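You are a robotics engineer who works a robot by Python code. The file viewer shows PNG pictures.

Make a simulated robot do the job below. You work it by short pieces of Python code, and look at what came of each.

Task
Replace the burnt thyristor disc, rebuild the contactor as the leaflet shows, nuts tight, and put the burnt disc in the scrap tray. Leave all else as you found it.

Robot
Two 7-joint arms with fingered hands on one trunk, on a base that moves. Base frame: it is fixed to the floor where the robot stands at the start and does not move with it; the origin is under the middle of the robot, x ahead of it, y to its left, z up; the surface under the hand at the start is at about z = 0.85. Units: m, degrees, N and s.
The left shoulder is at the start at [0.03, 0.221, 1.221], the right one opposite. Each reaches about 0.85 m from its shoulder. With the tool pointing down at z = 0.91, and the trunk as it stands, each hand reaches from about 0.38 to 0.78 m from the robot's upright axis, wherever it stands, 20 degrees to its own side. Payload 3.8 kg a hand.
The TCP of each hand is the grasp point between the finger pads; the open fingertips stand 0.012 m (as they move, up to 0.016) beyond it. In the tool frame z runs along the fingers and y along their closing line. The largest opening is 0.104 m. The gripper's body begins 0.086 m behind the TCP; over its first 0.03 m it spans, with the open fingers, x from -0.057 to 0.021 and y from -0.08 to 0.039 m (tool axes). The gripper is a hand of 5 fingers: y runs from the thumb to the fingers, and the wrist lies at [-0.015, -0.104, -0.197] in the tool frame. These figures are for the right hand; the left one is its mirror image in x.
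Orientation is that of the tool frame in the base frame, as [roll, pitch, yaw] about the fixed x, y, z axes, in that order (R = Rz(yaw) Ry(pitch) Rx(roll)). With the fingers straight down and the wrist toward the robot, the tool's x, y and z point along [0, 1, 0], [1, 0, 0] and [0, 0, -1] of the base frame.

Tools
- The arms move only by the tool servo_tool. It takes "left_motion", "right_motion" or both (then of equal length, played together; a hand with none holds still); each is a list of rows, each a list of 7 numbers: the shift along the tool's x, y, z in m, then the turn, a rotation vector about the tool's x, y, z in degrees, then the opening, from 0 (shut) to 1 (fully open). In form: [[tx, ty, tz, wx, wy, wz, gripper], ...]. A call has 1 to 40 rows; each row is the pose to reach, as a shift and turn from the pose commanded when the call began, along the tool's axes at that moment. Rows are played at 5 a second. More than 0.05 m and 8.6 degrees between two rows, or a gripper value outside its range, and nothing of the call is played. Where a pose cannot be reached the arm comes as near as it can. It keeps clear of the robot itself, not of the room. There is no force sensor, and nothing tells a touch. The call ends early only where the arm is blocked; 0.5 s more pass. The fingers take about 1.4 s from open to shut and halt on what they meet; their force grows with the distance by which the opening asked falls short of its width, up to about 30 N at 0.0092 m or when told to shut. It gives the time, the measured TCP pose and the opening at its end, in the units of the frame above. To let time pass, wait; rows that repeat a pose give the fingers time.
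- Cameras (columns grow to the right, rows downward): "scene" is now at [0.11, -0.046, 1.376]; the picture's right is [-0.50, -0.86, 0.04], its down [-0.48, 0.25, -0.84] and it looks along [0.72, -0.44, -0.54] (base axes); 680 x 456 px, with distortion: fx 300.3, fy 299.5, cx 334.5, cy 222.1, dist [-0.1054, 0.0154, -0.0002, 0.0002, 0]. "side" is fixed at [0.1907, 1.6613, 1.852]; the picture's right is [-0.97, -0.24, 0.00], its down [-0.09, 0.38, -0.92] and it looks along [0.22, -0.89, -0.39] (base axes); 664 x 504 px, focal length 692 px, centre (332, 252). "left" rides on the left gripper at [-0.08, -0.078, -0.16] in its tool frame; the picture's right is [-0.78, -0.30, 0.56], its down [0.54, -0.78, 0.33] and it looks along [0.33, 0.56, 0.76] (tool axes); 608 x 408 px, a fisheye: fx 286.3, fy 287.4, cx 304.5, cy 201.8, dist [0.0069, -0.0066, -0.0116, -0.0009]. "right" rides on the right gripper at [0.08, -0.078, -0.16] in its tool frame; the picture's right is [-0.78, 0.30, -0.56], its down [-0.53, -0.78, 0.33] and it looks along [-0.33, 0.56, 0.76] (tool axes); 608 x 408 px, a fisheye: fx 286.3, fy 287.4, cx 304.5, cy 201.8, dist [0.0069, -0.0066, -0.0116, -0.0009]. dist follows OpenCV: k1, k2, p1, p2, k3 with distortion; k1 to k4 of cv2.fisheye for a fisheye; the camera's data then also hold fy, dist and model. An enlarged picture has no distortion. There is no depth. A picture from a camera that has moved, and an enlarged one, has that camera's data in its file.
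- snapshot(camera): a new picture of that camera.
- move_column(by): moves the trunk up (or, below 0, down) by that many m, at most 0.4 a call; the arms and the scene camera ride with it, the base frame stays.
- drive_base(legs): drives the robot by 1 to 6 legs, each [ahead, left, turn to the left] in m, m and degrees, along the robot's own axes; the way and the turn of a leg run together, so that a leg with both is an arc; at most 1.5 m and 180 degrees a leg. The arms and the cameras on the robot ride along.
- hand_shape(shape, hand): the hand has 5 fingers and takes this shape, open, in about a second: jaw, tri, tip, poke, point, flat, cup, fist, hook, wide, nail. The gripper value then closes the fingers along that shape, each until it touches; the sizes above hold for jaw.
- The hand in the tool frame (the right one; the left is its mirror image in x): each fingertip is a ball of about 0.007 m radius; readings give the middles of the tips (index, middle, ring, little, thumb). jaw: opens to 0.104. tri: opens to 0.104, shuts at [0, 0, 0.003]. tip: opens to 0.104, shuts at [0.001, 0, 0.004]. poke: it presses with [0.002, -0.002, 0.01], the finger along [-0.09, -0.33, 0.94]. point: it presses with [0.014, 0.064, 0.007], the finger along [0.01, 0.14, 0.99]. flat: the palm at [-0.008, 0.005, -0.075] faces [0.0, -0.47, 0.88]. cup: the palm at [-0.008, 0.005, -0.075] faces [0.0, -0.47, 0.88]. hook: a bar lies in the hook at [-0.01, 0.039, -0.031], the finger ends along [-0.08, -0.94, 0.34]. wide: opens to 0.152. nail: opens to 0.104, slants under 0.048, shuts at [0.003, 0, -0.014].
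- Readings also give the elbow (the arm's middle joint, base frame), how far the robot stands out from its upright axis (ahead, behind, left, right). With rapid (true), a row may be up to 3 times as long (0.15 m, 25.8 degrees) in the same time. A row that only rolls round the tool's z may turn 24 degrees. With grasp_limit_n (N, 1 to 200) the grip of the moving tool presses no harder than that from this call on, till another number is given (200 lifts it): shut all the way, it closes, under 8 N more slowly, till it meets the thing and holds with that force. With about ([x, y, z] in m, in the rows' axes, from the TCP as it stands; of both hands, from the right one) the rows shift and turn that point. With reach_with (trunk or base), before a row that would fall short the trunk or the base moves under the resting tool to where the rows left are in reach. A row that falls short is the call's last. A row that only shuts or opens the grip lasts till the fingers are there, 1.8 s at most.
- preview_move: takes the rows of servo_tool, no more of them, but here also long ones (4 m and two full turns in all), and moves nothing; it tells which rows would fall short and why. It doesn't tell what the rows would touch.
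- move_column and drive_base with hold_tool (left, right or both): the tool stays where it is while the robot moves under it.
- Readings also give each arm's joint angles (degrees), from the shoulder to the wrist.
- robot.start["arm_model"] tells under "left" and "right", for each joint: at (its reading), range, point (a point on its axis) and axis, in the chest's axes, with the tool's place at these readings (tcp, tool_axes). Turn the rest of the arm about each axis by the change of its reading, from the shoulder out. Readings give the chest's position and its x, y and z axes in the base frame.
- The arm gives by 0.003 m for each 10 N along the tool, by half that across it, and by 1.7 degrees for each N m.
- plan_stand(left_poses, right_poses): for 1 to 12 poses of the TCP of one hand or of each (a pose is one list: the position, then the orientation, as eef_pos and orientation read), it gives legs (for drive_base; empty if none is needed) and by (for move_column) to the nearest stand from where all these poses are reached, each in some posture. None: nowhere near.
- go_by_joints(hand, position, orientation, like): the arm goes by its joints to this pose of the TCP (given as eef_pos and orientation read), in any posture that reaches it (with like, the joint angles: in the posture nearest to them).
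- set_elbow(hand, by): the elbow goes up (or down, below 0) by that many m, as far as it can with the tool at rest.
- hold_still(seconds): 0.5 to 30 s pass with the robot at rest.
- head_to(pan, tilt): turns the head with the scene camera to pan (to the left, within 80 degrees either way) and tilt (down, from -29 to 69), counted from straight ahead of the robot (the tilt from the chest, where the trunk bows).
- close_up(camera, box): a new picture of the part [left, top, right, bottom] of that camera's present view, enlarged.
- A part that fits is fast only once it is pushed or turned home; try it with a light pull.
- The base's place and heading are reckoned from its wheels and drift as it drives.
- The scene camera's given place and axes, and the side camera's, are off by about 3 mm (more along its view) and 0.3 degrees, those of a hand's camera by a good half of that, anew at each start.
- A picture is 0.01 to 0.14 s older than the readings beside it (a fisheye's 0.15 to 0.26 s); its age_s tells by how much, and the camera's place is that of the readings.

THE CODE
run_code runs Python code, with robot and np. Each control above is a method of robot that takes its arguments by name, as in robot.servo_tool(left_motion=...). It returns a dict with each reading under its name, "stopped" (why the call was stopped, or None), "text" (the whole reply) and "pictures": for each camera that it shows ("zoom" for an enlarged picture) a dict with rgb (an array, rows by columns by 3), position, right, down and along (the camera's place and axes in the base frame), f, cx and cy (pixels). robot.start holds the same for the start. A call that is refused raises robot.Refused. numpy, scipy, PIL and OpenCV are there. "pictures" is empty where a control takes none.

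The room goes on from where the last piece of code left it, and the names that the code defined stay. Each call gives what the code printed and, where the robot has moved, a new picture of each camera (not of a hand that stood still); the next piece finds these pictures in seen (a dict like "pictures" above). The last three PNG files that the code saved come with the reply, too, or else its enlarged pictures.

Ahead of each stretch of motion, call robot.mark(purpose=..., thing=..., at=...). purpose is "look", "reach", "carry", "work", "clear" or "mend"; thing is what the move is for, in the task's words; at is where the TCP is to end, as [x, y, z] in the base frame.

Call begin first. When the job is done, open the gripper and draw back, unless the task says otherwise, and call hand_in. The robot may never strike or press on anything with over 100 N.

Request:
begin()

```text
The code runs in /workdir/runs/start0.
time_s: 0.0
left_eef_pos: [0.5617, -0.0374, 1.0979]
left_orientation: [180.0, 0.0, 90.0]
left_gripper_width: 0.1035
left_shape: jaw
left_fingertips: [[-0.006, 0.0588, 0.0024], [0.0115, 0.0587, 0.0039], [0.0274, 0.0597, -0.0001], [0.0427, 0.0573, -0.0195], [0.0005, -0.0593, 0.0026]]
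left_joint angles: [77.2, 7.7, -56.2, 84.7, 33.9, -99.5, 55.0]
left_elbow: [0.3175, 0.2365, 1.1525]
right_eef_pos: [0.3887, -0.4529, 1.1684]
right_orientation: [-180.0, 0.1, 90.0]
right_gripper_width: 0.1037
right_shape: jaw
right_fingertips: [[0.0059, 0.0576, 0.0026], [-0.0102, 0.0592, 0.0038], [-0.0276, 0.0592, -0.0001], [-0.0429, 0.0577, -0.0185], [-0.0003, -0.0594, 0.0019]]
right_joint angles: [10.7, 65.7, 37.6, 115.5, 72.9, -103.0, 9.8]
right_elbow: [0.0662, -0.4964, 1.1196]
trunk travel left (down, up): [-0.295, 0.162]
robot x, y, heading: [-0.0014, -0.0006, 0.0]
stands out: [0.639, 0.349, 0.334, 0.561]
chest position: [-0.0098, 0.0002, 1.2227]
chest axes: [[0.9975, 0.0, -0.0704], [0.0, 1.0, 0.0001], [0.0704, -0.0001, 0.9975]]
head pan, tilt: [-30.4, 29.3]
at 0 s; pictures: scene, right, left, side
```

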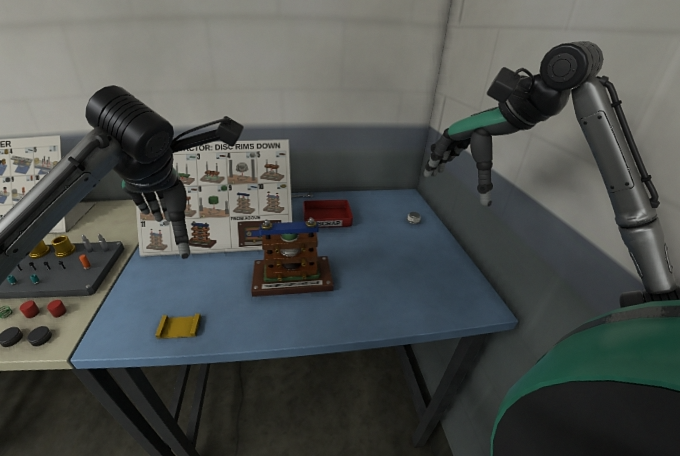

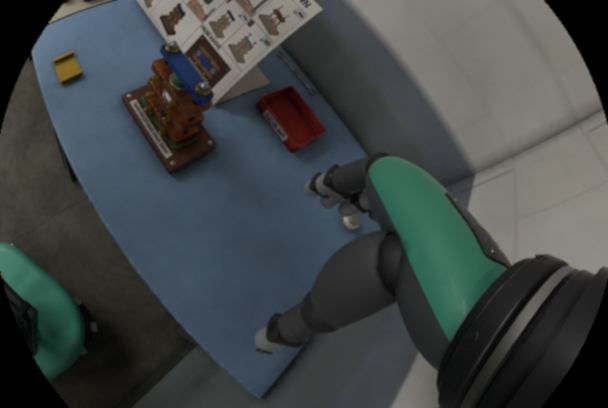

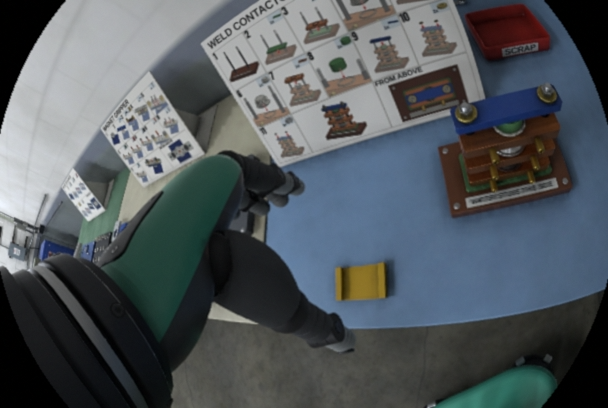

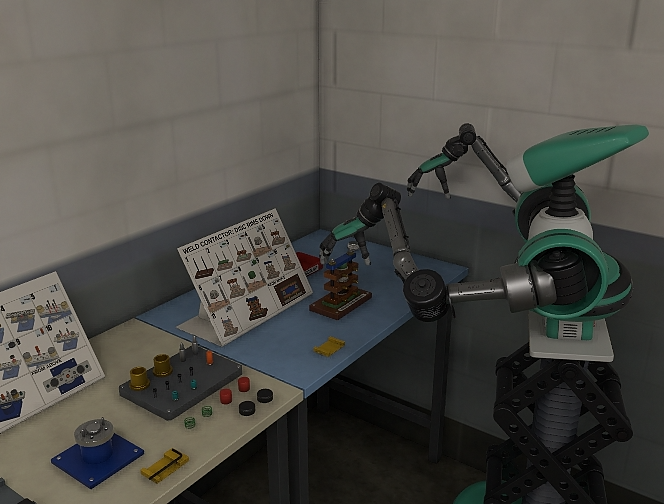

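```python
from PIL import Image
import json
def save(rgb,name,scale=1):
    im=Image.fromarray(np.asarray(rgb).astype(np.uint8))
    if scale!=1: im=im.resize((int(im.width*scale),int(im.height*scale)),Image.LANCZOS)
    im.save(name)
print(robot.start.keys())
print(robot.start['arm_model'])
for k,v in robot.start['pictures'].items():
    print(k,{a:b for a,b in v.items() if a!='rgb'})
r=robot.close_up(camera='side',box=[170,200,320,350]); save(r['pictures']['zoom']['rgb'],'a.png')
print(r['pictures']['zoom']['rgb'].shape,{a:b for a,b in r['pictures']['zoom'].items() if a!='rgb'})
r=robot.close_up(camera='scene',box=[150,130,310,260]); save(r['pictures']['zoom']['rgb'],'b.png')
r=robot.close_up(camera='scene',box=[240,205,350,305]); save(r['pictures']['zoom']['rgb'],'c.png')
```

```text
dict_keys(['stopped', 'text', 'time_s', 'left_eef_pos', 'left_orientation', 'left_gripper_width', 'left_shape', 'left_fingertips', 'left_joint angles', 'left_elbow', 'right_eef_pos', 'right_orientation', 'right_gripper_width', 'right_shape', 'right_fingertips', 'right_joint angles', 'right_elbow', 'trunk travel left (down, up)', 'robot x, y, heading', 'stands out', 'chest position', 'chest axes', 'head pan, tilt', 'pictures', 'arm_model'])
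{'left': {'at': [77.19, 7.66, -56.19, 84.7, 33.9, -99.49, 55.01], 'range': [[-66.0, 170.0], [-23.0, 147.0], [-147.0, 147.0], [2.0, 144.0], [-164.0, 164.0], [-115.0, 115.0], [-172.0, 172.0]], 'point': [[0.0397, 0.1522, 0.0002], [0.0397, 0.2213, 0.0002], [0.1244, 0.2329, -0.019], [0.3288, 0.2358, -0.0486], [0.3902, 0.1572, -0.0044], [0.4614, -0.0229, 0.1061], [0.4975, -0.0229, 0.0646]], 'axis': [[0.0, -1.0, 0.0001], [0.2215, 0.0001, 0.9752], [-0.9665, -0.1332, 0.2195], [-0.1117, -0.5516, -0.8266], [-0.3194, 0.8076, -0.4957], [-0.6176, -0.5742, -0.5375], [-0.6562, -0.0006, 0.7546]], 'slides': [False, False, False, False, False, False, False], 'tcp': [0.5794, -0.0378, -0.0833], 'tool_axes': [[-0.0011, 1.0, -0.0002], [0.9976, 0.0011, 0.0699], [0.0699, -0.0001, -0.9976]]}, 'right': {'at': [10.67, 65.75, 37.59, 115.5, 72.94, -103.0, 9.83], 'range': [[-66.0, 170.0], [-23.0, 147.0], [-147.0, 147.0], [2.0, 144.0], [-164.0, 164.0], [-115.0, 115.0], [-172.0, 172.0]], 'point': [[0.0397, -0.1519, 0.0003], [0.0397, -0.2209, 0.0003], [0.0464, -0.3008, -0.0351], [0.0819, -0.4946, -0.0971], [0.1531, -0.5047, -0.0151], [0.2818, -0.4675, 0.1633], [0.3179, -0.4676, 0.1218]], 'axis': [[0.0, -1.0, 0.0001], [-0.9827, 0.0, -0.1854], [0.0761, -0.9118, -0.4036], [-0.7334, -0.3254, 0.5969], [0.5769, 0.1665, 0.7996], [0.1286, -0.9853, 0.1123], [0.6561, -0.0004, -0.7547]], 'slides': [False, False, False, False, False, False, False], 'tcp': [0.3998, -0.4526, -0.0262], 'tool_axes': [[0.0002, 1.0, -0.0003], [0.9976, -0.0002, 0.0698], [0.0698, -0.0004, -0.9976]]}}
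scene {'position': array([ 0.11 , -0.046,  1.376]), 'right': array([-0.5041, -0.8629,  0.0355]), 'down': array([-0.4825,  0.2474, -0.8402]), 'along': array([ 0.7163, -0.4407, -0.5411]), 'f': 300.3, 'cx': 334.5, 'cy': 222.1, 'fy': 299.5, 'dist': array([-0.1054,  0.0154, -0.0002,  0.0002,  0.    ]), 'model': 'radial', 'age_s': 0.048}
right {'position': array([ 0.3099, -0.3723,  1.3289]), 'right': array([ 0.2955, -0.7757,  0.5576]), 'down': array([-0.777 , -0.5348, -0.3322]), 'along': array([ 0.5559, -0.3351, -0.7607]), 'f': 286.3, 'cx': 304.5, 'cy': 201.8, 'fy': 287.4, 'dist': array([ 0.0069, -0.0066, -0.0116, -0.0009]), 'model': 'fisheye', 'age_s': 0.192}
left {'position': array([ 0.4851, -0.1163,  1.2597]), 'right': array([-0.2964, -0.7767, -0.5559]), 'down': array([-0.7775,  0.5342, -0.3319]), 'along': array([ 0.5547,  0.3338, -0.7622]), 'f': 286.3, 'cx': 304.5, 'cy': 201.8, 'fy': 287.4, 'dist': array([ 0.0069, -0.0066, -0.0116, -0.0009]), 'model': 'fisheye', 'age_s': 0.196}
side {'position': array([0.1907, 1.6613, 1.852 ]), 'right': array([-0.9717, -0.2363,  0.    ]), 'down': array([-0.092 ,  0.3785, -0.921 ]), 'along': array([ 0.2176, -0.8949, -0.3896]), 'f': 692.4, 'cx': 332.0, 'cy': 252.0, 'age_s': 0.03}
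(504, 664, 3) {'position': array([0.1907, 1.6613, 1.852 ]), 'right': array([-0.9717, -0.2363,  0.    ]), 'down': array([-0.092 ,  0.3785, -0.921 ]), 'along': array([ 0.2176, -0.8949, -0.3896]), 'f': 2326.3, 'cx': 624.3, 'cy': 174.7, 'age_s': 0.03}
at 0 s; pictures: a.png, b.png, c.png
```

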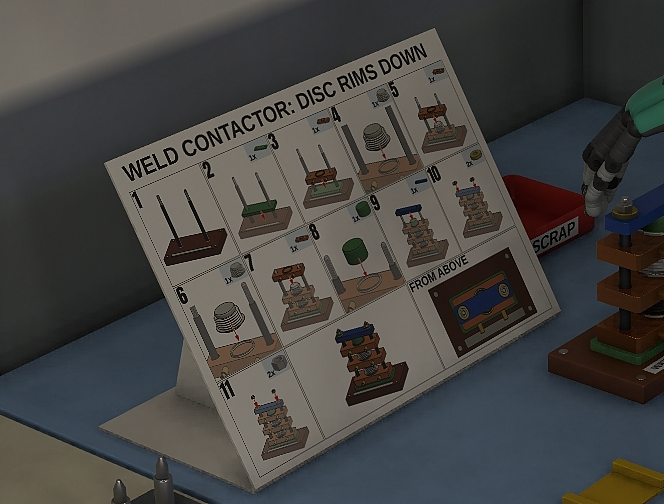

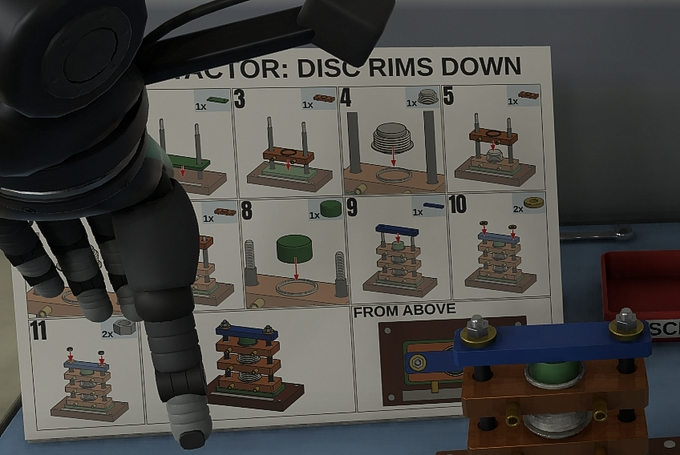

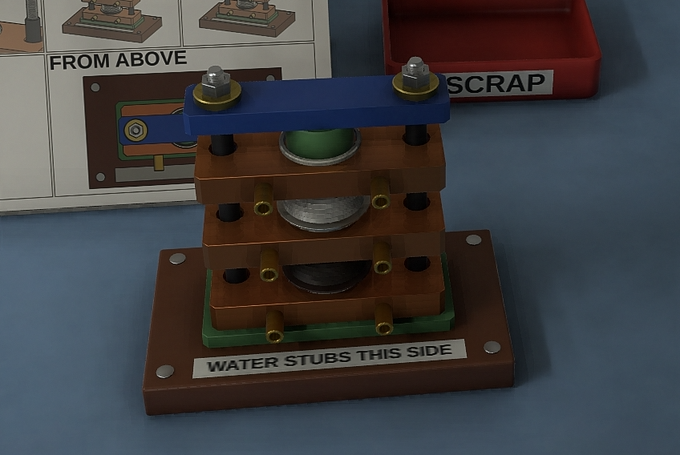

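```python
Z={}
def zoom(cam,box,name,gain=1.0):
    r=robot.close_up(camera=cam,box=box); p=r['pictures']['zoom']
    Z[name]=p
    save(np.clip(p['rgb'].astype(float)*gain,0,255),name+'.png'); return p
zoom('scene',[385,195,445,235],'a',1.5)
zoom('scene',[275,175,365,235],'b',1.5)
zoom('scene',[140,295,220,350],'c',1.5)
```

```text
at 0 s; pictures: a.png, b.png, c.png
```

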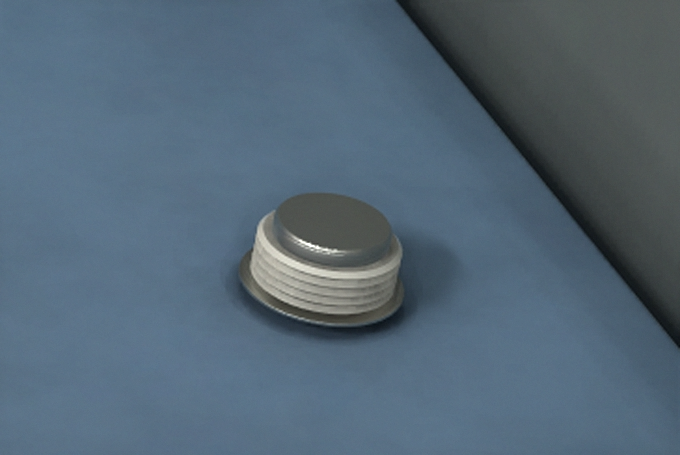

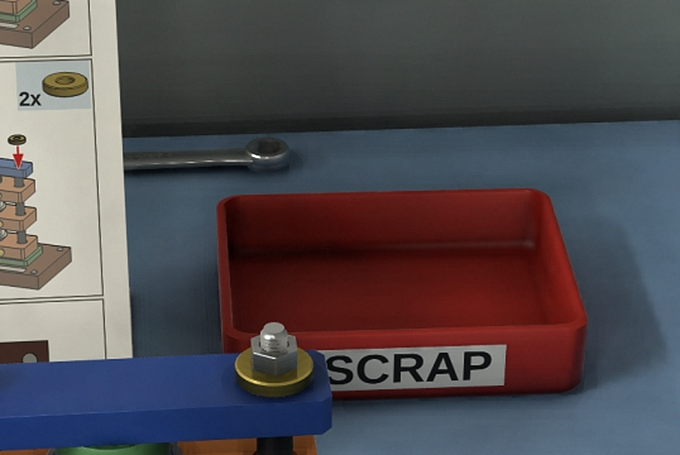

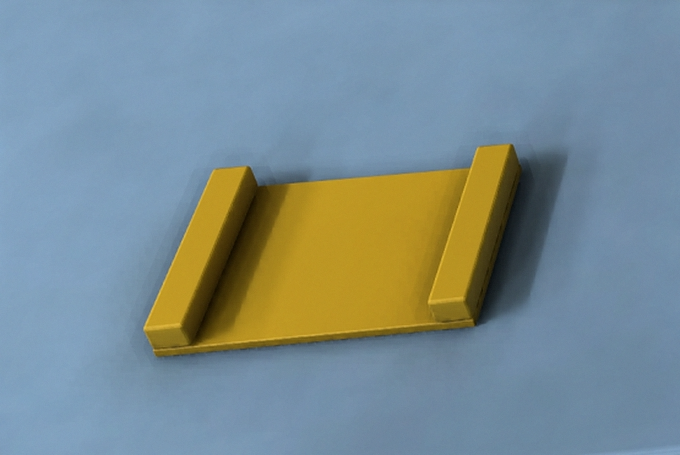

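```python
zoom('left',[420,70,590,230],'d',1.4)
zoom('side',[295,240,385,325],'e',1.8)
zoom('right',[100,30,240,180],'f',1.6)
```

```text
at 0 s; pictures: d.png, e.png, f.png
```

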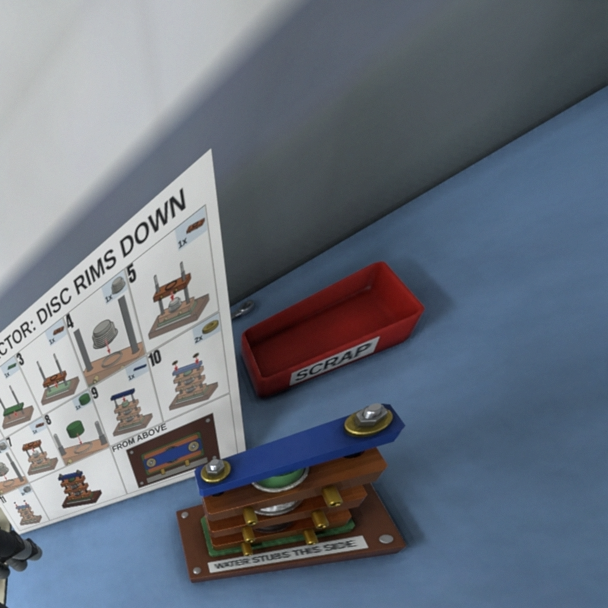

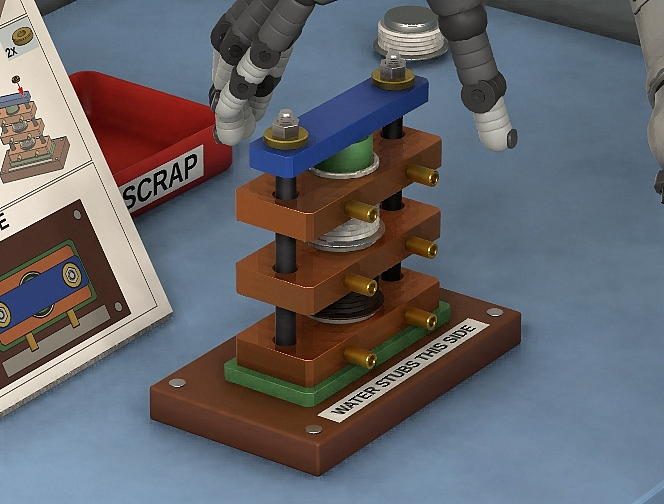

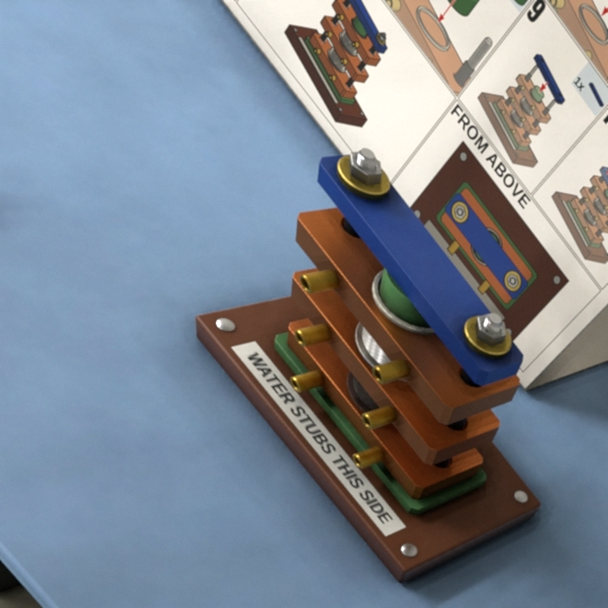

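```python
import cv2
def ray(p,u,v):
    fx=p['f']; fy=p.get('fy',fx)
    x=(u-p['cx'])/fx; y=(v-p['cy'])/fy
    m=p.get('model',None)
    if m=='fisheye':
        q=cv2.fisheye.undistortPoints(np.array([[[x,y]]],float),np.eye(3),np.array(p['dist'],float))[0,0]; x,y=q
    elif m=='radial':
        q=cv2.undistortPointsIter(np.array([[[x,y]]],float),np.eye(3),np.array(p['dist'],float),None,None,(3,100,1e-9))[0,0]; x,y=q
    d=x*np.array(p['right'])+y*np.array(p['down'])+np.array(p['along'])
    return np.array(p['position'],float), d/np.linalg.norm(d)
def proj(p,X):
    X=np.atleast_2d(np.array(X,float))-np.array(p['position'])
    c=np.stack([X@np.array(p['right']),X@np.array(p['down']),X@np.array(p['along'])],1)
    x=c[:,0]/c[:,2]; y=c[:,1]/c[:,2]
    m=p.get('model',None)
    if m=='fisheye':
        r=np.hypot(c[:,0],c[:,1]); th=np.arctan2(r,c[:,2]); k=p['dist']
        td=th*(1+k[0]*th**2+k[1]*th**4+k[2]*th**6+k[3]*th**8)
        x=c[:,0]/r*td; y=c[:,1]/r*td
    elif m=='radial':
        k=p['dist']; r2=x*x+y*y; s=1+k[0]*r2+k[1]*r2*r2+k[4]*r2**3
        x,y=x*s+2*k[2]*x*y+k[3]*(r2+2*x*x), y*s+k[2]*(r2+2*y*y)+2*k[3]*x*y
    return np.stack([x*p['f']+p['cx'], y*p.get('fy',p['f'])+p['cy']],1)
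def tri(obs):
    A=np.zeros((3,3)); b=np.zeros(3); R=[]
    for p,u,v in obs:
        o,d=ray(p,u,v); M=np.eye(3)-np.outer(d,d); A+=M; b+=M@o; R.append((o,M))
    X=np.linalg.solve(A,b)
    return X,[round(float(np.linalg.norm(M@(X-o))),4) for o,M in R]
def onz(p,u,v,z):
    o,d=ray(p,u,v); return o+d*(z-o[2])/d[2]
np.set_printoptions(precision=4,suppress=True)
zoom('scene',[250,210,330,262],'a',1.6)
zoom('side',[320,245,370,285],'b',1.8)
zoom('right',[155,35,225,110],'c',1.6)
for k in 'abc': print({a:b for a,b in Z[k].items() if a!='rgb'})
```

```text
{'position': array([ 0.11 , -0.046,  1.376]), 'right': array([-0.5041, -0.8629,  0.0355]), 'down': array([-0.4825,  0.2474, -0.8402]), 'along': array([ 0.7163, -0.4407, -0.5411]), 'f': 2524.3, 'cx': 718.1, 'cy': 109.2, 'age_s': 0.048}
{'position': array([0.1907, 1.6613, 1.852 ]), 'right': array([-0.9717, -0.2363,  0.    ]), 'down': array([-0.092 ,  0.3785, -0.921 ]), 'along': array([ 0.2176, -0.8949, -0.3896]), 'f': 8723.8, 'cx': 168.2, 'cy': 88.2, 'age_s': 0.03}
{'position': array([ 0.3099, -0.3723,  1.3289]), 'right': array([ 0.2955, -0.7757,  0.5576]), 'down': array([-0.777 , -0.5348, -0.3322]), 'along': array([ 0.5559, -0.3351, -0.7607]), 'f': 1527.9, 'cx': 1036.4, 'cy': 1126.9, 'age_s': 0.192}
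at 0 s; pictures: a.png, b.png, c.png
```

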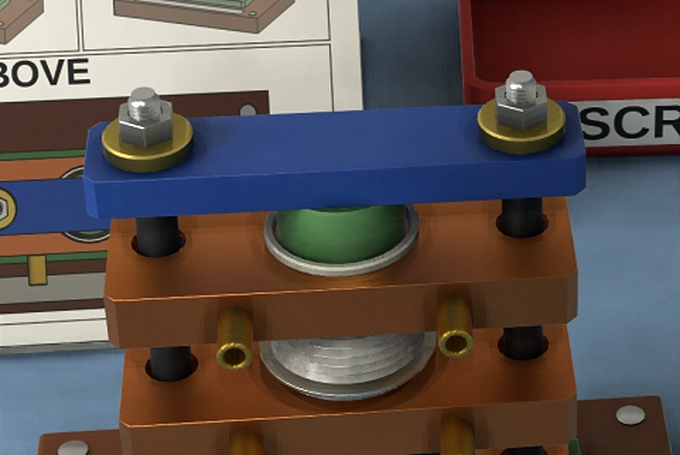

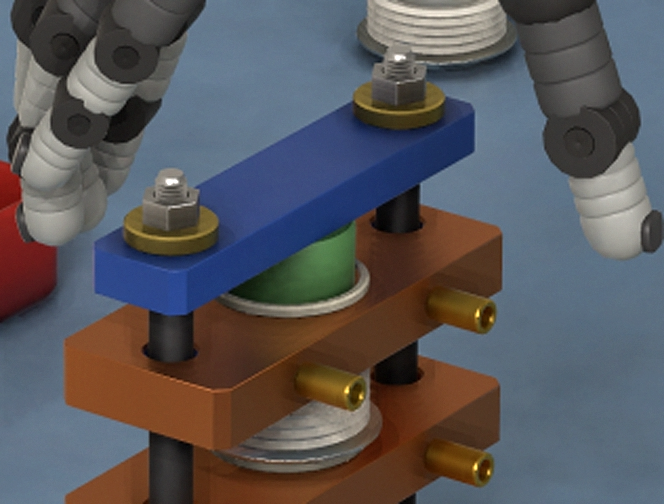

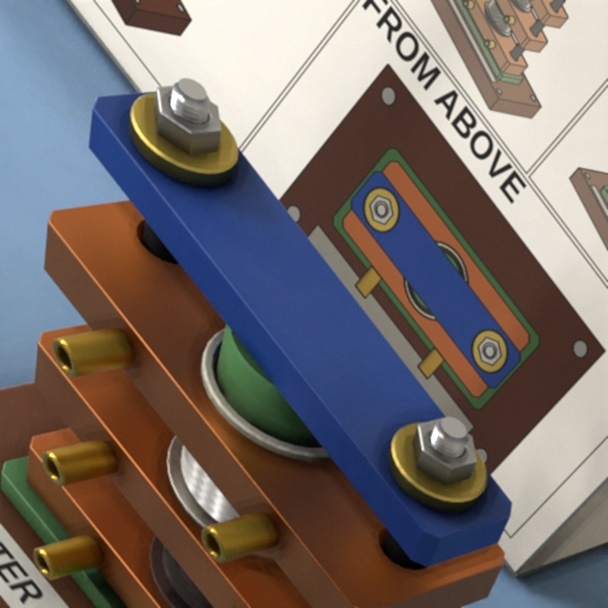

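```python
S0={k:Z[k] for k in 'abcdef'}
for nm,o in dict(L=[(143,93),(171,175),(190,89)],R=[(520,76),(399,50),(452,427)]).items():
    obs=[(Z[k],*q) for k,q in zip('abc',o)]
    print(nm,tri(obs),tri(obs[:2]),tri([obs[0],obs[2]]),tri(obs[1:]))
print('left cam L',tri([(Z['a'],143,93),(Z['d'],213,461)]))
print('left cam R',tri([(Z['a'],520,76),(Z['d'],376,408)]))
sc=robot.start['pictures']['scene']; sd=robot.start['pictures']['side']; lf=robot.start['pictures']['left']; rt=robot.start['pictures']['right']
for nm,q in dict(tFL=(74,361),tFR=(517,323),tBR=(417,189),disc=(414,220),rest=(180,328),trayFL=(305,227),trayFR=(353,225),spanner=(310,195),leafR=(293,243),leafL=(140,255)).items():
    print(nm,onz(sc,*q,0.85))
zoom('right',[260,35,330,110],'a',1.8)
zoom('left',[440,0,560,70],'b',1.6)
zoom('right',[190,20,360,180],'c',1.8)
```

```text
L (array([ 0.6459, -0.2043,  1.0212]), [0.0046, 0.0044, 0.0009]) (array([ 0.6452, -0.2031,  1.0221]), [0.0044, 0.0044]) (array([ 0.6462, -0.205 ,  1.0236]), [0.0025, 0.0025]) (array([ 0.6451, -0.2045,  1.0187]), [0.002, 0.002])
R (array([ 0.6096, -0.2939,  1.021 ]), [0.0047, 0.0045, 0.001]) (array([ 0.6086, -0.2919,  1.0222]), [0.0045, 0.0045]) (array([ 0.61  , -0.2943,  1.0236]), [0.0025, 0.0025]) (array([ 0.6087, -0.2943,  1.0184]), [0.0022, 0.0022])
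left cam L (array([ 0.6401, -0.2034,  1.0308]), [0.0013, 0.0013])
left cam R (array([ 0.5996, -0.2882,  1.0341]), [0.0006, 0.0006])
tFL [0.6067 0.2269 0.85  ]
tFR [ 0.2527 -0.6292  0.85  ]
tBR [ 0.8678 -0.8965  0.85  ]
disc [ 0.6956 -0.7189  0.85  ]
rest [0.5988 0.0231 0.85  ]
trayFL [ 0.8241 -0.3774  0.85  ]
trayFR [ 0.7644 -0.5186  0.85  ]
spanner [ 1.0108 -0.4874  0.85  ]
leafR [ 0.7643 -0.3102  0.85  ]
leafL [0.907  0.0925 0.85  ]
at 0 s; pictures: a.png, b.png, c.png
```

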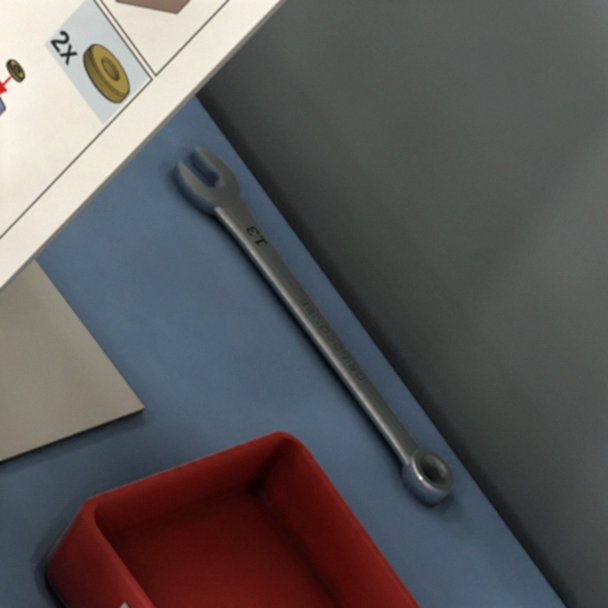

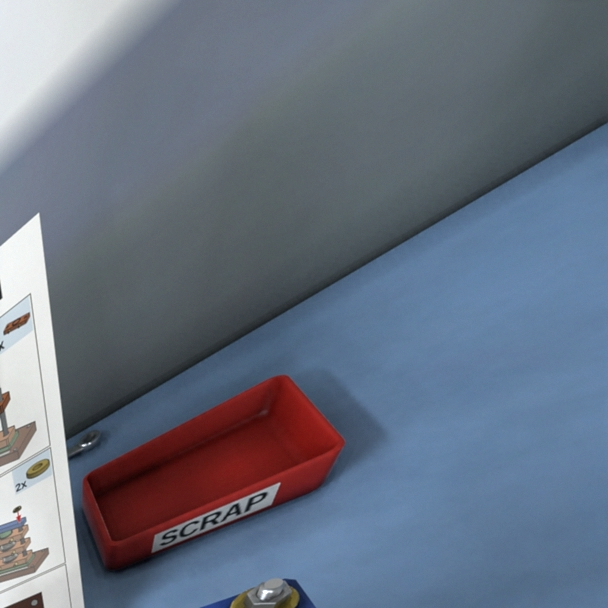

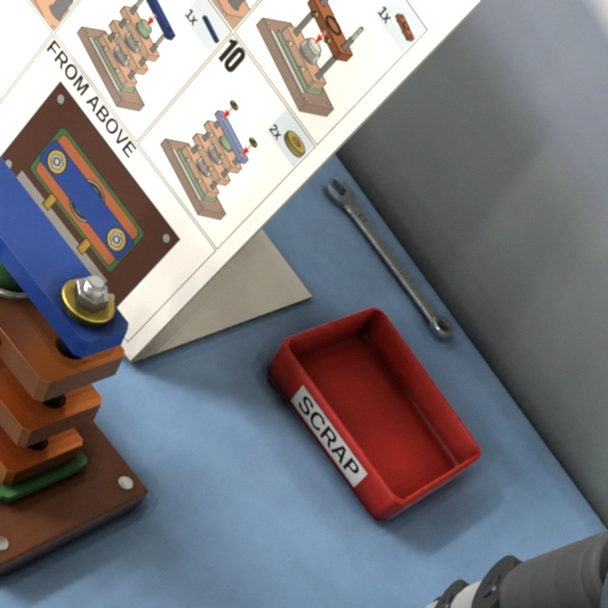

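```python
S0['span']=Z['a']; S0['tray']=Z['c']
zoom('side',[40,400,210,500],'a',1.8)
zoom('left',[200,0,480,170],'b',1.2)
zoom('side',[215,235,305,320],'c',1.8)
```

```text
at 0 s; pictures: a.png, b.png, c.png
```

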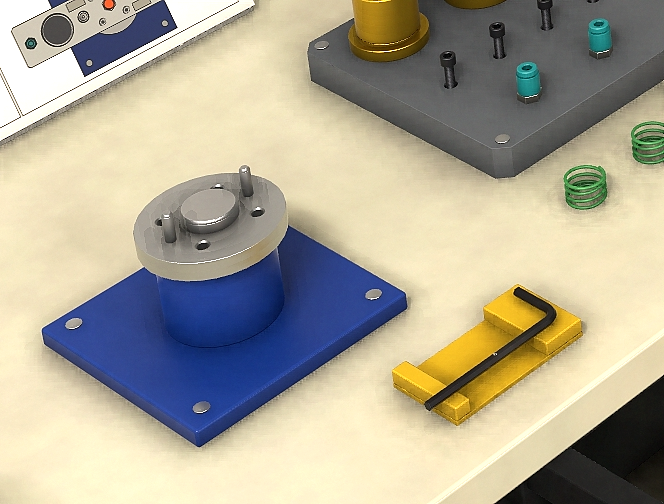

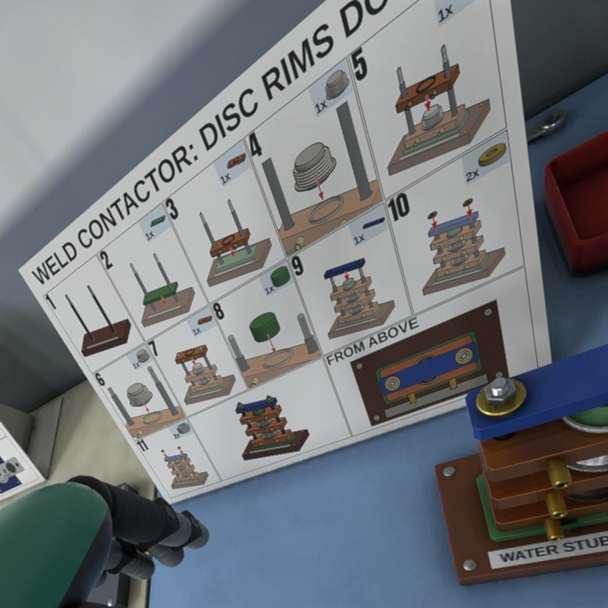

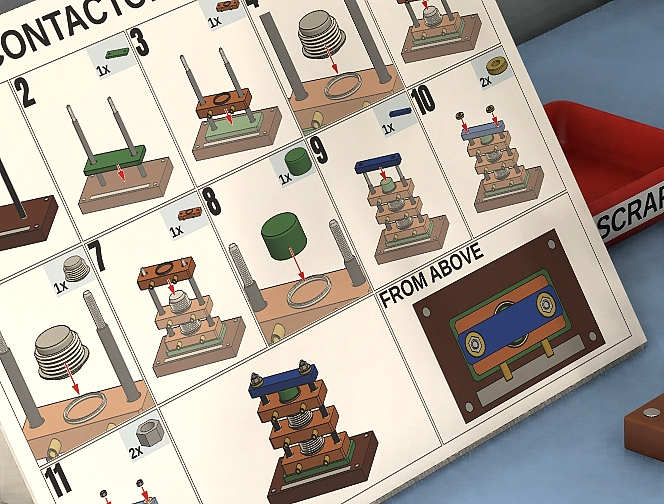

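```python
for nm,q in dict(open=(200,168),ring=(430,470)).items(): print(nm,onz(S0['span'],*q,0.855))
zoom('scene',[285,182,325,208],'a',1.8)
zoom('scene',[145,220,185,257],'b',1.5)
zoom('side',[0,265,110,440],'c',1.6)
```

```text
open [ 1.0471 -0.3396  0.855 ]
ring [ 0.995  -0.4826  0.855 ]
at 0 s; pictures: a.png, b.png, c.png
```

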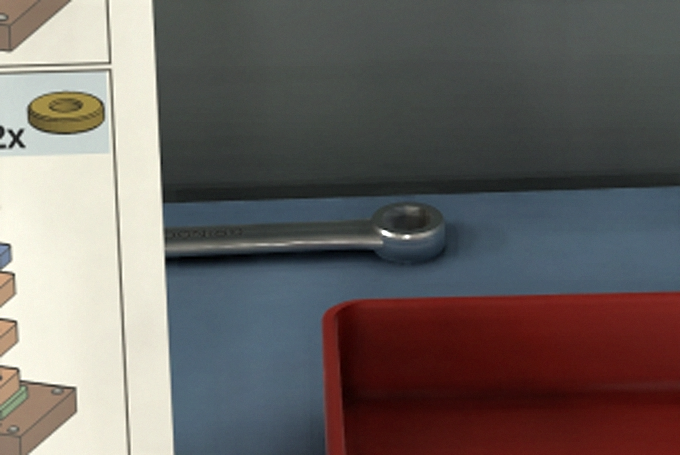

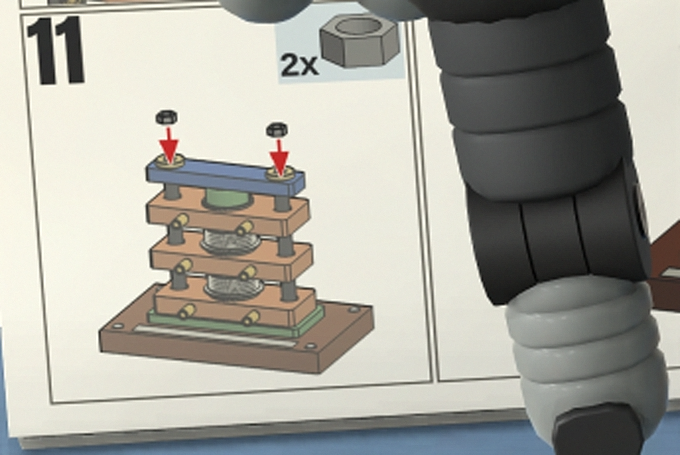

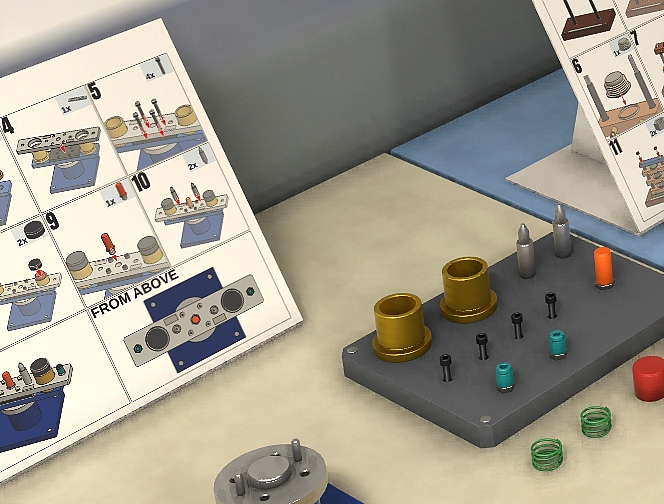

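```python
p=Z['a']; print(p['f'],p['cx'],p['cy'])
for q in [(372,217),(445,217),(385,217),(432,217),(408,203),(408,231)]: print(q,onz(p,*q,0.858))
zoom('right',[272,48,294,70],'a',2.2)
zoom('right',[300,78,322,100],'b',2.2)
zoom('scene',[300,213,324,231],'c',1.6)
for k in 'abc': print(Z[k]['f'])
```

```text
3815.1 716.5 574.1
(372, 217) [ 1.0077 -0.4753  0.858 ]
(445, 217) [ 0.9983 -0.4943  0.858 ]
(385, 217) [ 1.006  -0.4787  0.858 ]
(432, 217) [ 0.9999 -0.4909  0.858 ]
(408, 203) [ 1.011  -0.4886  0.858 ]
(408, 231) [ 0.9952 -0.4808  0.858 ]
2268.1
2268.1
3815.1
at 0 s; pictures: a.png, b.png, c.png
```

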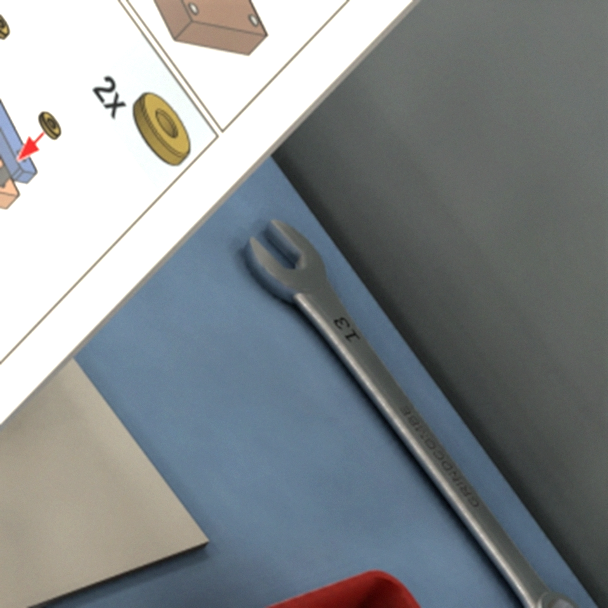

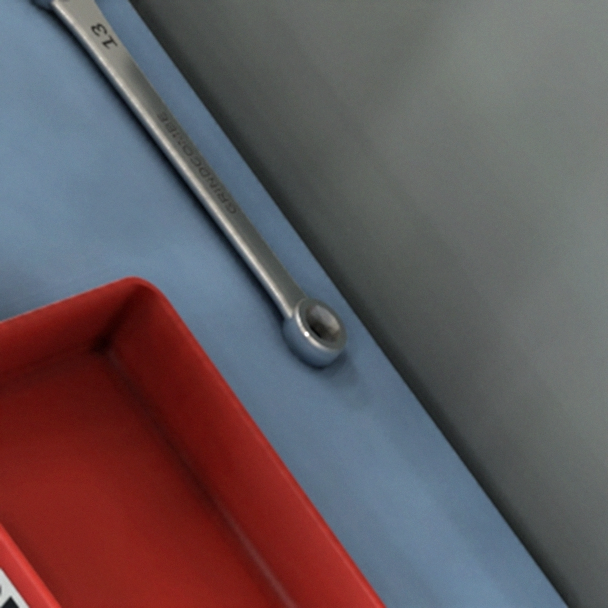

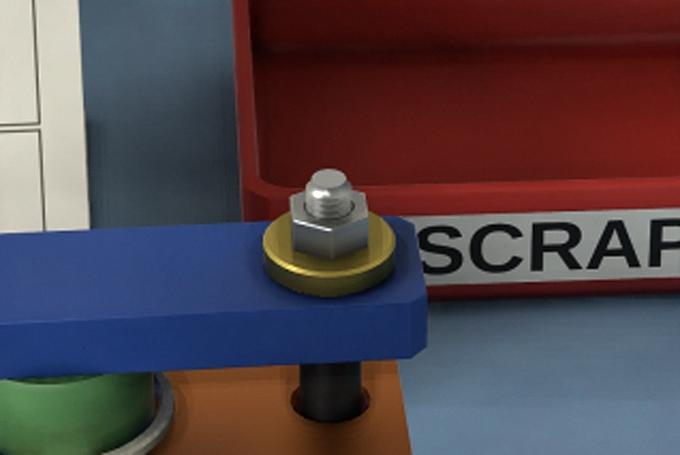

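```python
zoom('scene',[150,305,210,345],'a',1.5)
zoom('left',[320,250,400,315],'b',1.3)
zoom('side',[305,330,355,365],'c',1.6)
```

```text
at 0 s; pictures: a.png, b.png, c.png
```

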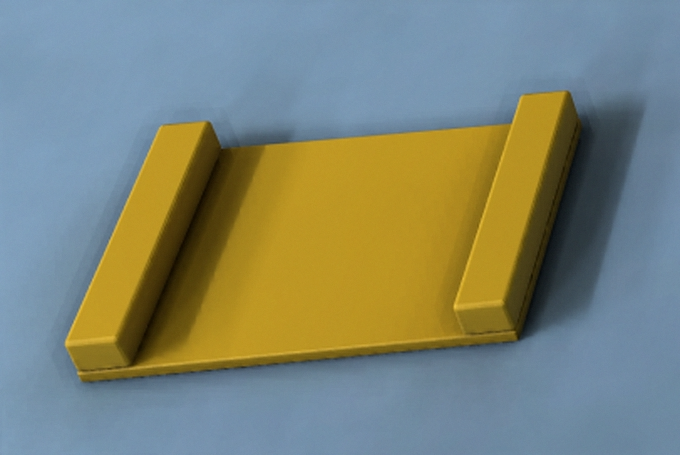

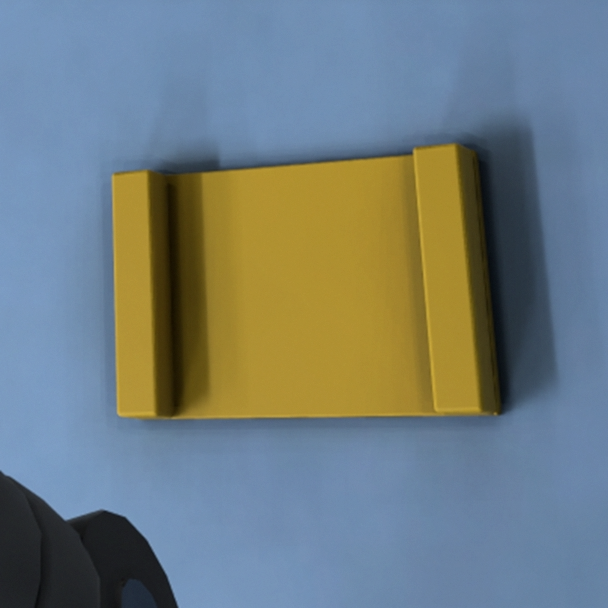

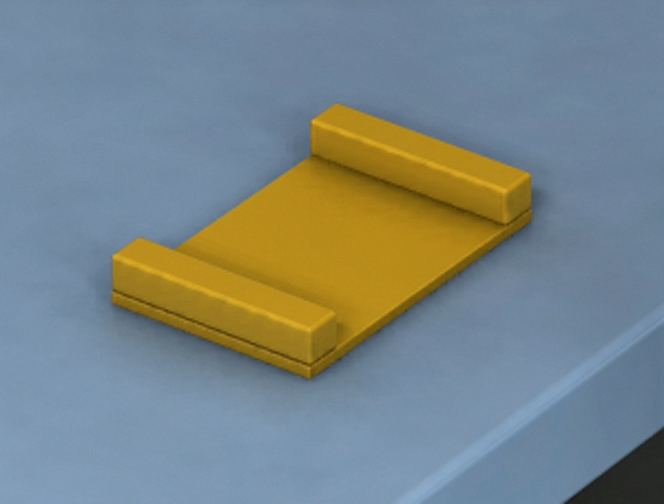

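```python
S0['ra'],S0['rb'],S0['rc']=Z['a'],Z['b'],Z['c']
pts=dict(FLt=[(66,343),(118,414),(311,327)],BLt=[(161,125),(112,173),(113,257)],BRt=[(569,92),(458,145),(337,103)],FRt=[(503,302),(479,409),(531,175)])
for nm,o in pts.items():
    obs=[(Z[k],*q) for k,q in zip('abc',o)]
    print(nm,tri(obs),tri(obs[:2]),tri(obs[1:]))
print('FLb',tri([(Z['a'],80,381),(Z['c'],311,379)]))
zoom('scene',[245,240,345,300],'a',1.8)
zoom('side',[305,270,375,322],'b',2)
zoom('right',[115,75,220,175],'c',1.8)
```

```text
FLt (array([0.5892, 0.0697, 0.8592]), [0.0037, 0.0017, 0.0024]) (array([0.5871, 0.0675, 0.8652]), [0.0019, 0.0019]) (array([0.5882, 0.0693, 0.8568]), [0.0003, 0.0003])
BLt (array([0.6371, 0.0505, 0.8584]), [0.004, 0.0015, 0.003]) (array([0.6345, 0.0483, 0.8651]), [0.0019, 0.0019]) (array([0.6363, 0.05  , 0.8558]), [0.0008, 0.0008])
BRt (array([ 0.6067, -0.0235,  0.8582]), [0.0041, 0.002, 0.0029]) (array([ 0.6036, -0.025 ,  0.8661]), [0.002, 0.002]) (array([ 0.6058, -0.0245,  0.8551]), [0.0004, 0.0004])
FRt (array([ 0.5593, -0.0036,  0.8583]), [0.0042, 0.002, 0.0029]) (array([ 0.5569, -0.0054,  0.8662]), [0.0019, 0.0019]) (array([ 0.5581, -0.0042,  0.8552]), [0.0002, 0.0002])
FLb (array([0.5896, 0.0715, 0.8481]), [0.0032, 0.0032])
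at 0 s; pictures: a.png, b.png, c.png
```

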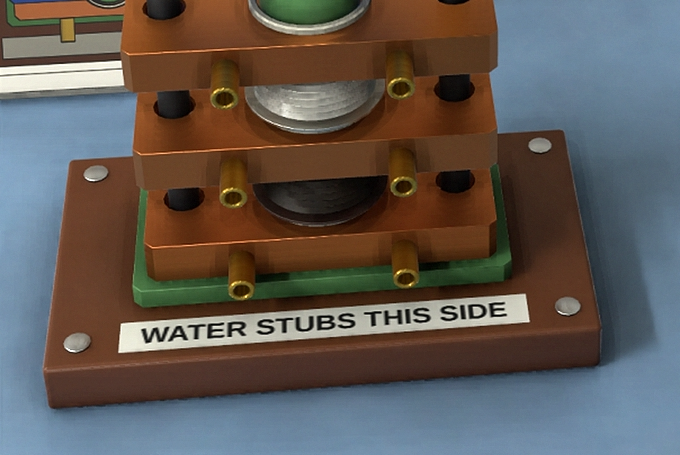

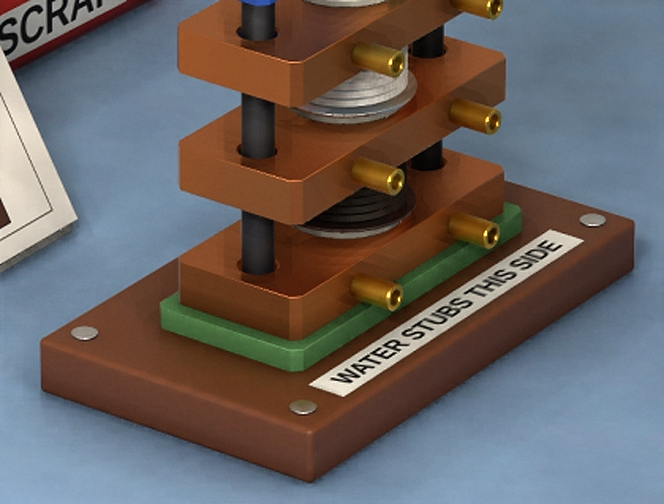

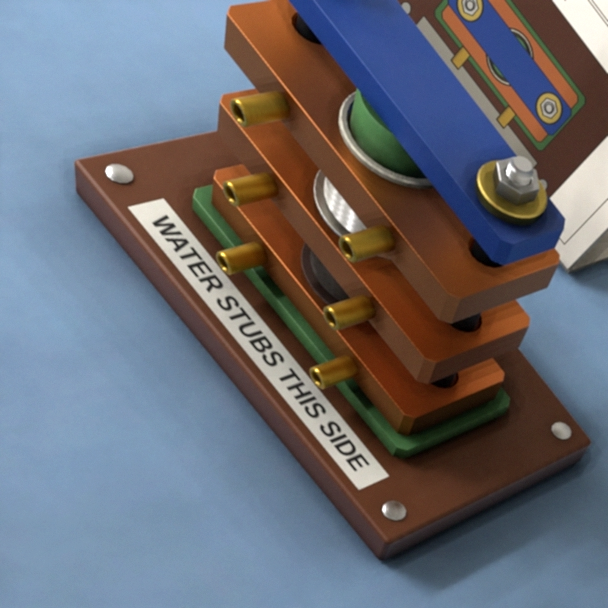

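```python
from scipy.spatial.transform import Rotation as Rot
from scipy.optimize import least_squares
S0['la'],S0['lb'],S0['lc']=Z['a'],Z['b'],Z['c']
AM=robot.start['arm_model']
def fk(hand,q,full=False):
    m=AM[hand]; R=np.eye(3); t=np.zeros(3); P=[];A=[]
    for i in range(7):
        a=np.array(m['axis'][i]); a=a/np.linalg.norm(a); p=np.array(m['point'][i])
        P.append(R@p+t); A.append(R@a)
        Ri=Rot.from_rotvec(a*np.radians(q[i]-m['at'][i])).as_matrix()
        t=R@(p-Ri@p)+t; R=R@Ri
    T=R@np.array(m['tcp'])+t; Rt=R@np.array(m['tool_axes']).T
    return (T,Rt,np.array(P),np.array(A)) if full else (T,Rt)
st=robot.start
Cp=np.array(st['chest position']); CR=np.array(st['chest axes']).T
for h in ('left','right'):
    T,Rt,P,A=fk(h,st[h+'_joint angles'],True)
    print(h,CR@T+Cp,st[h+'_eef_pos'],CR@P[3]+Cp,st[h+'_elbow'])
    print((CR@P.T).T+Cp)
    print('upper',np.linalg.norm(P[3]-P[1]),'fore',np.linalg.norm(P[5]-P[3]))
# rivets, stubs
for nm,o in dict(rFL=[(77,341),(303,406),(119,173)],rFR=[(568,305),(592,219),(394,510)],rBL=[(96,172),(85,332),None],rBR=[(539,144),None,(561,430)],
  s1L=[(240,291),(395,297),(224,261)],s1R=[(405,280),(492,236),(317,377)],s2L=[(233,197),(396,181),(231,192)],s2R=[(403,185),(492,121),(331,316)],s3L=[(224,98),(396,64),(239,109)],s3R=[(400,87),(494,4),(348,247)]).items():
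    obs=[(Z[k],*q) for k,q in zip('abc',o) if q]
    print(nm,tri(obs))
```

```text
left [ 0.5624 -0.0372  1.0988] [0.5617, -0.0374, 1.0979] [0.3148 0.2362 1.1511] [0.3175, 0.2365, 1.1525]
[[ 0.0298  0.1524  1.2201]
 [ 0.0298  0.2215  1.2201]
 [ 0.1129  0.2332  1.195 ]
 [ 0.3148  0.2362  1.1511]
 [ 0.3792  0.1576  1.1909]
 [ 0.4581 -0.0225  1.296 ]
 [ 0.4911 -0.0224  1.2521]]
upper 0.29354812230244515 fore 0.32930311264851414
right [ 0.3872 -0.4525  1.1684] [0.3887, -0.4529, 1.1684] [ 0.0651 -0.4943  1.1198] [0.0662, -0.4964, 1.1196]
[[ 0.0298 -0.1517  1.2202]
 [ 0.0298 -0.2207  1.2202]
 [ 0.034  -0.3006  1.1843]
 [ 0.0651 -0.4943  1.1198]
 [ 0.1419 -0.5045  1.1966]
 [ 0.2827 -0.4674  1.3657]
 [ 0.3158 -0.4675  1.3218]]
upper 0.293563092978462 fore 0.3293972985659442
rFL (array([ 0.6191, -0.1545,  0.8674]), [0.0045, 0.0037, 0.0011])
rFR (array([ 0.5555, -0.3117,  0.8663]), [0.0047, 0.0039, 0.001])
rBL (array([ 0.7   , -0.1869,  0.8688]), [0.0044, 0.0044])
rBR (array([ 0.6366, -0.3449,  0.871 ]), [0.0027, 0.0027])
s1L (array([ 0.6012, -0.2077,  0.8823]), [0.0041, 0.0039, 0.0008])
s1R (array([ 0.5798, -0.2601,  0.8817]), [0.0043, 0.0039, 0.0008])
s2L (array([ 0.6011, -0.2079,  0.9245]), [0.0043, 0.004, 0.0008])
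s2R (array([ 0.5802, -0.2601,  0.9243]), [0.0045, 0.004, 0.0008])
s3L (array([ 0.6013, -0.2075,  0.9666]), [0.0041, 0.0041, 0.0005])
s3R (array([ 0.58  , -0.2601,  0.9665]), [0.0043, 0.0038, 0.0009])
at 0 s; pictures: none, as the robot has not moved
```

```python
def Rdown(yaw):  # fingers down; yaw = direction (deg) of the tool's y axis in the plane
    c,s=np.cos(np.radians(yaw)),np.sin(np.radians(yaw))
    y=np.array([c,s,0]); z=np.array([0,0,-1.]); return np.stack([np.cross(y,z),y,z],1)
def ik(hand,q0,Tt,Rt,it=60):
    q=np.array(q0,float); rg=np.array(AM[hand]['range'])
    lo,hi=rg[:,0]+3,rg[:,1]-3
    for _ in range(it):
        T,R,P,A=fk(hand,q,True)
        e=np.r_[Tt-T,0.25*Rot.from_matrix(Rt@R.T).as_rotvec()]
        if np.linalg.norm(e)<2e-4: break
        J=np.vstack([np.cross(A,T-P).T,0.25*A.T]); free=np.ones(7,bool)
        n=np.linalg.norm(e); e=e*min(1,0.05/n)
        for k in range(4):
            Jf=J*free
            dq=np.degrees(Jf.T@np.linalg.solve(Jf@Jf.T+1e-4*np.eye(6),e))
            bad=((q+dq<lo)&(dq<0))|((q+dq>hi)&(dq>0))
            if not (bad&free).any(): break
            free&=~bad
        q=np.clip(q+dq,lo,hi)
    T,R,P,A=fk(hand,q,True)
    return q,np.linalg.norm(np.r_[Tt-T,0.25*Rot.from_matrix(Rt@R.T).as_rotvec()]),P
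def scan(hand,pos,dz=0):
    C=Cp+np.array([0,0,dz]); Tt=CR.T@(np.array(pos)-C)
    q,e,P=ik(hand,st[hand+'_joint angles'],Tt,CR.T@Rdown(0),200)
    if e>1e-3: return None
    out=[]; el=[]
    for sg in (-1,1):
        qq=q.copy(); last=0
        for yaw in range(10,300,10):
            qq,e,P=ik(hand,qq,Tt,CR.T@Rdown(sg*yaw),25)
            if e>1e-3: break
            last=sg*yaw; el.append(CR@P[3]+C)
        out.append(last)
    el=np.array(el)
    return out,el[:,1].min().round(2),el[:,1].max().round(2),el[:,2].min().round(2)
for dz in (0,0.12):
  for x in (0.40,0.47,0.54):
    for y in (-0.3,-0.15,0,0.1):
        print(dz,x,y,scan('right',[x,y,1.02],dz))
```

```text
0 0.4 -0.3 ([-110, 210], np.float64(-0.49), np.float64(-0.43), np.float64(1.06))
0 0.4 -0.15 ([-90, 230], np.float64(-0.47), np.float64(-0.33), np.float64(1.07))
0 0.4 0 ([-110, 240], np.float64(-0.39), np.float64(-0.12), np.float64(1.09))
0 0.4 0.1 ([-90, 210], np.float64(-0.31), np.float64(-0.1), np.float64(1.13))
0 0.47 -0.3 ([-130, 190], np.float64(-0.49), np.float64(-0.38), np.float64(1.07))
0 0.47 -0.15 ([-120, 210], np.float64(-0.44), np.float64(-0.24), np.float64(1.08))
0 0.47 0 ([-120, 210], np.float64(-0.36), np.float64(-0.12), np.float64(1.1))
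0 0.47 0.1 ([-70, 160], np.float64(-0.29), np.float64(-0.1), np.float64(1.12))
0 0.54 -0.3 ([-150, 140], np.float64(-0.46), np.float64(-0.3), np.float64(1.09))
0 0.54 -0.15 ([-140, 160], np.float64(-0.41), np.float64(-0.2), np.float64(1.08))
0 0.54 0 ([-100, 140], np.float64(-0.32), np.float64(-0.12), np.float64(1.09))
0 0.54 0.1 ([-60, 120], np.float64(-0.24), np.float64(-0.09), np.float64(1.11))
0.12 0.4 -0.3 ([-100, 210], np.float64(-0.47), np.float64(-0.13), np.float64(1.05))
0.12 0.4 -0.15 ([-70, 230], np.float64(-0.46), np.float64(-0.12), np.float64(1.05))
0.12 0.4 0 ([-80, 240], np.float64(-0.39), np.float64(-0.2), np.float64(1.11))
0.12 0.4 0.1 ([-90, 200], np.float64(-0.31), np.float64(-0.1), np.float64(1.13))
0.12 0.47 -0.3 ([-100, 190], np.float64(-0.46), np.float64(-0.15), np.float64(1.06))
0.12 0.47 -0.15 ([-70, 210], np.float64(-0.43), np.float64(-0.14), np.float64(1.06))
0.12 0.47 0 ([-110, 210], np.float64(-0.36), np.float64(-0.12), np.float64(1.12))
0.12 0.47 0.1 ([-70, 150], np.float64(-0.28), np.float64(-0.11), np.float64(1.15))
0.12 0.54 -0.3 ([-160, 130], np.float64(-0.44), np.float64(-0.14), np.float64(1.1))
0.12 0.54 -0.15 ([-80, 150], np.float64(-0.4), np.float64(-0.14), np.float64(1.1))
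0.12 0.54 0 ([-60, 130], np.float64(-0.32), np.float64(-0.13), np.float64(1.15))
0.12 0.54 0.1 ([-50, 110], np.float64(-0.25), np.float64(-0.1), np.float64(1.18))
at 0 s; pictures: none, as the robot has not moved
```

```python
from PIL import ImageDraw
TH=np.radians(-22.3); eu=np.array([np.cos(TH),np.sin(TH),0]); ev=np.array([-np.sin(TH),np.cos(TH),0]); ez=np.array([0,0,1.])
def uv(X): X=np.array(X); return np.array([X@eu,X@ev,X[2]])
def W(u,v,z): return u*eu+v*ev+z*ez
def overlay(p,lines,name,gain=1.5,scale=1,pts=()):
    im=Image.fromarray(np.clip(p['rgb'].astype(float)*gain,0,255).astype(np.uint8))
    if scale!=1: im=im.resize((int(im.width*scale),int(im.height*scale)),Image.LANCZOS)
    d=ImageDraw.Draw(im)
    for L in lines:
        col='red'
        if isinstance(L,tuple): L,col=L
        q=(proj(p,L)+0.5)*scale-0.5; d.line([tuple(a) for a in q],fill=col,width=1)
    for P in pts:
        q=(proj(p,P)[0]+0.5)*scale-0.5; d.line([(q[0]-4,q[1]),(q[0]+4,q[1])],fill='cyan'); d.line([(q[0],q[1]-4),(q[0],q[1]+4)],fill='cyan')
    im.save(name)
def circ(c,r,n=48): 
    a=np.linspace(0,2*np.pi,n+1); return np.array(c)+r*np.stack([np.cos(a),np.sin(a),0*a],1)
p=zoom('side',[440,290,664,504],'a',2)
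overlay(p,[circ([0,0,0.82],0.15),(circ([0,0,0.82],0.2),'yellow'),(np.array([[0,0,0.3],[0,0,1.2]]),'cyan')],'a.png',2.5)
overlay(rt,[circ([0,0,0.25],0.3),(circ([0,0,0.05],0.35),'yellow')],'b.png',2,1.5)
overlay(sc,[np.array([W(u,-0.49,0.85) for u in np.linspace(0.2,1.14,20)]),(np.array([W(u,-0.5,1.4) for u in np.linspace(0.2,1.14,20)]),'yellow'),np.array([W(0.474,v,0.85) for v in np.linspace(-0.5,0.44,20)]),np.array([W(1.145,-0.5,z) for z in np.linspace(0.85,1.9,20)])],'c.png',1.8,1.5)
```

```text
at 0 s; pictures: a.png, b.png, c.png
```

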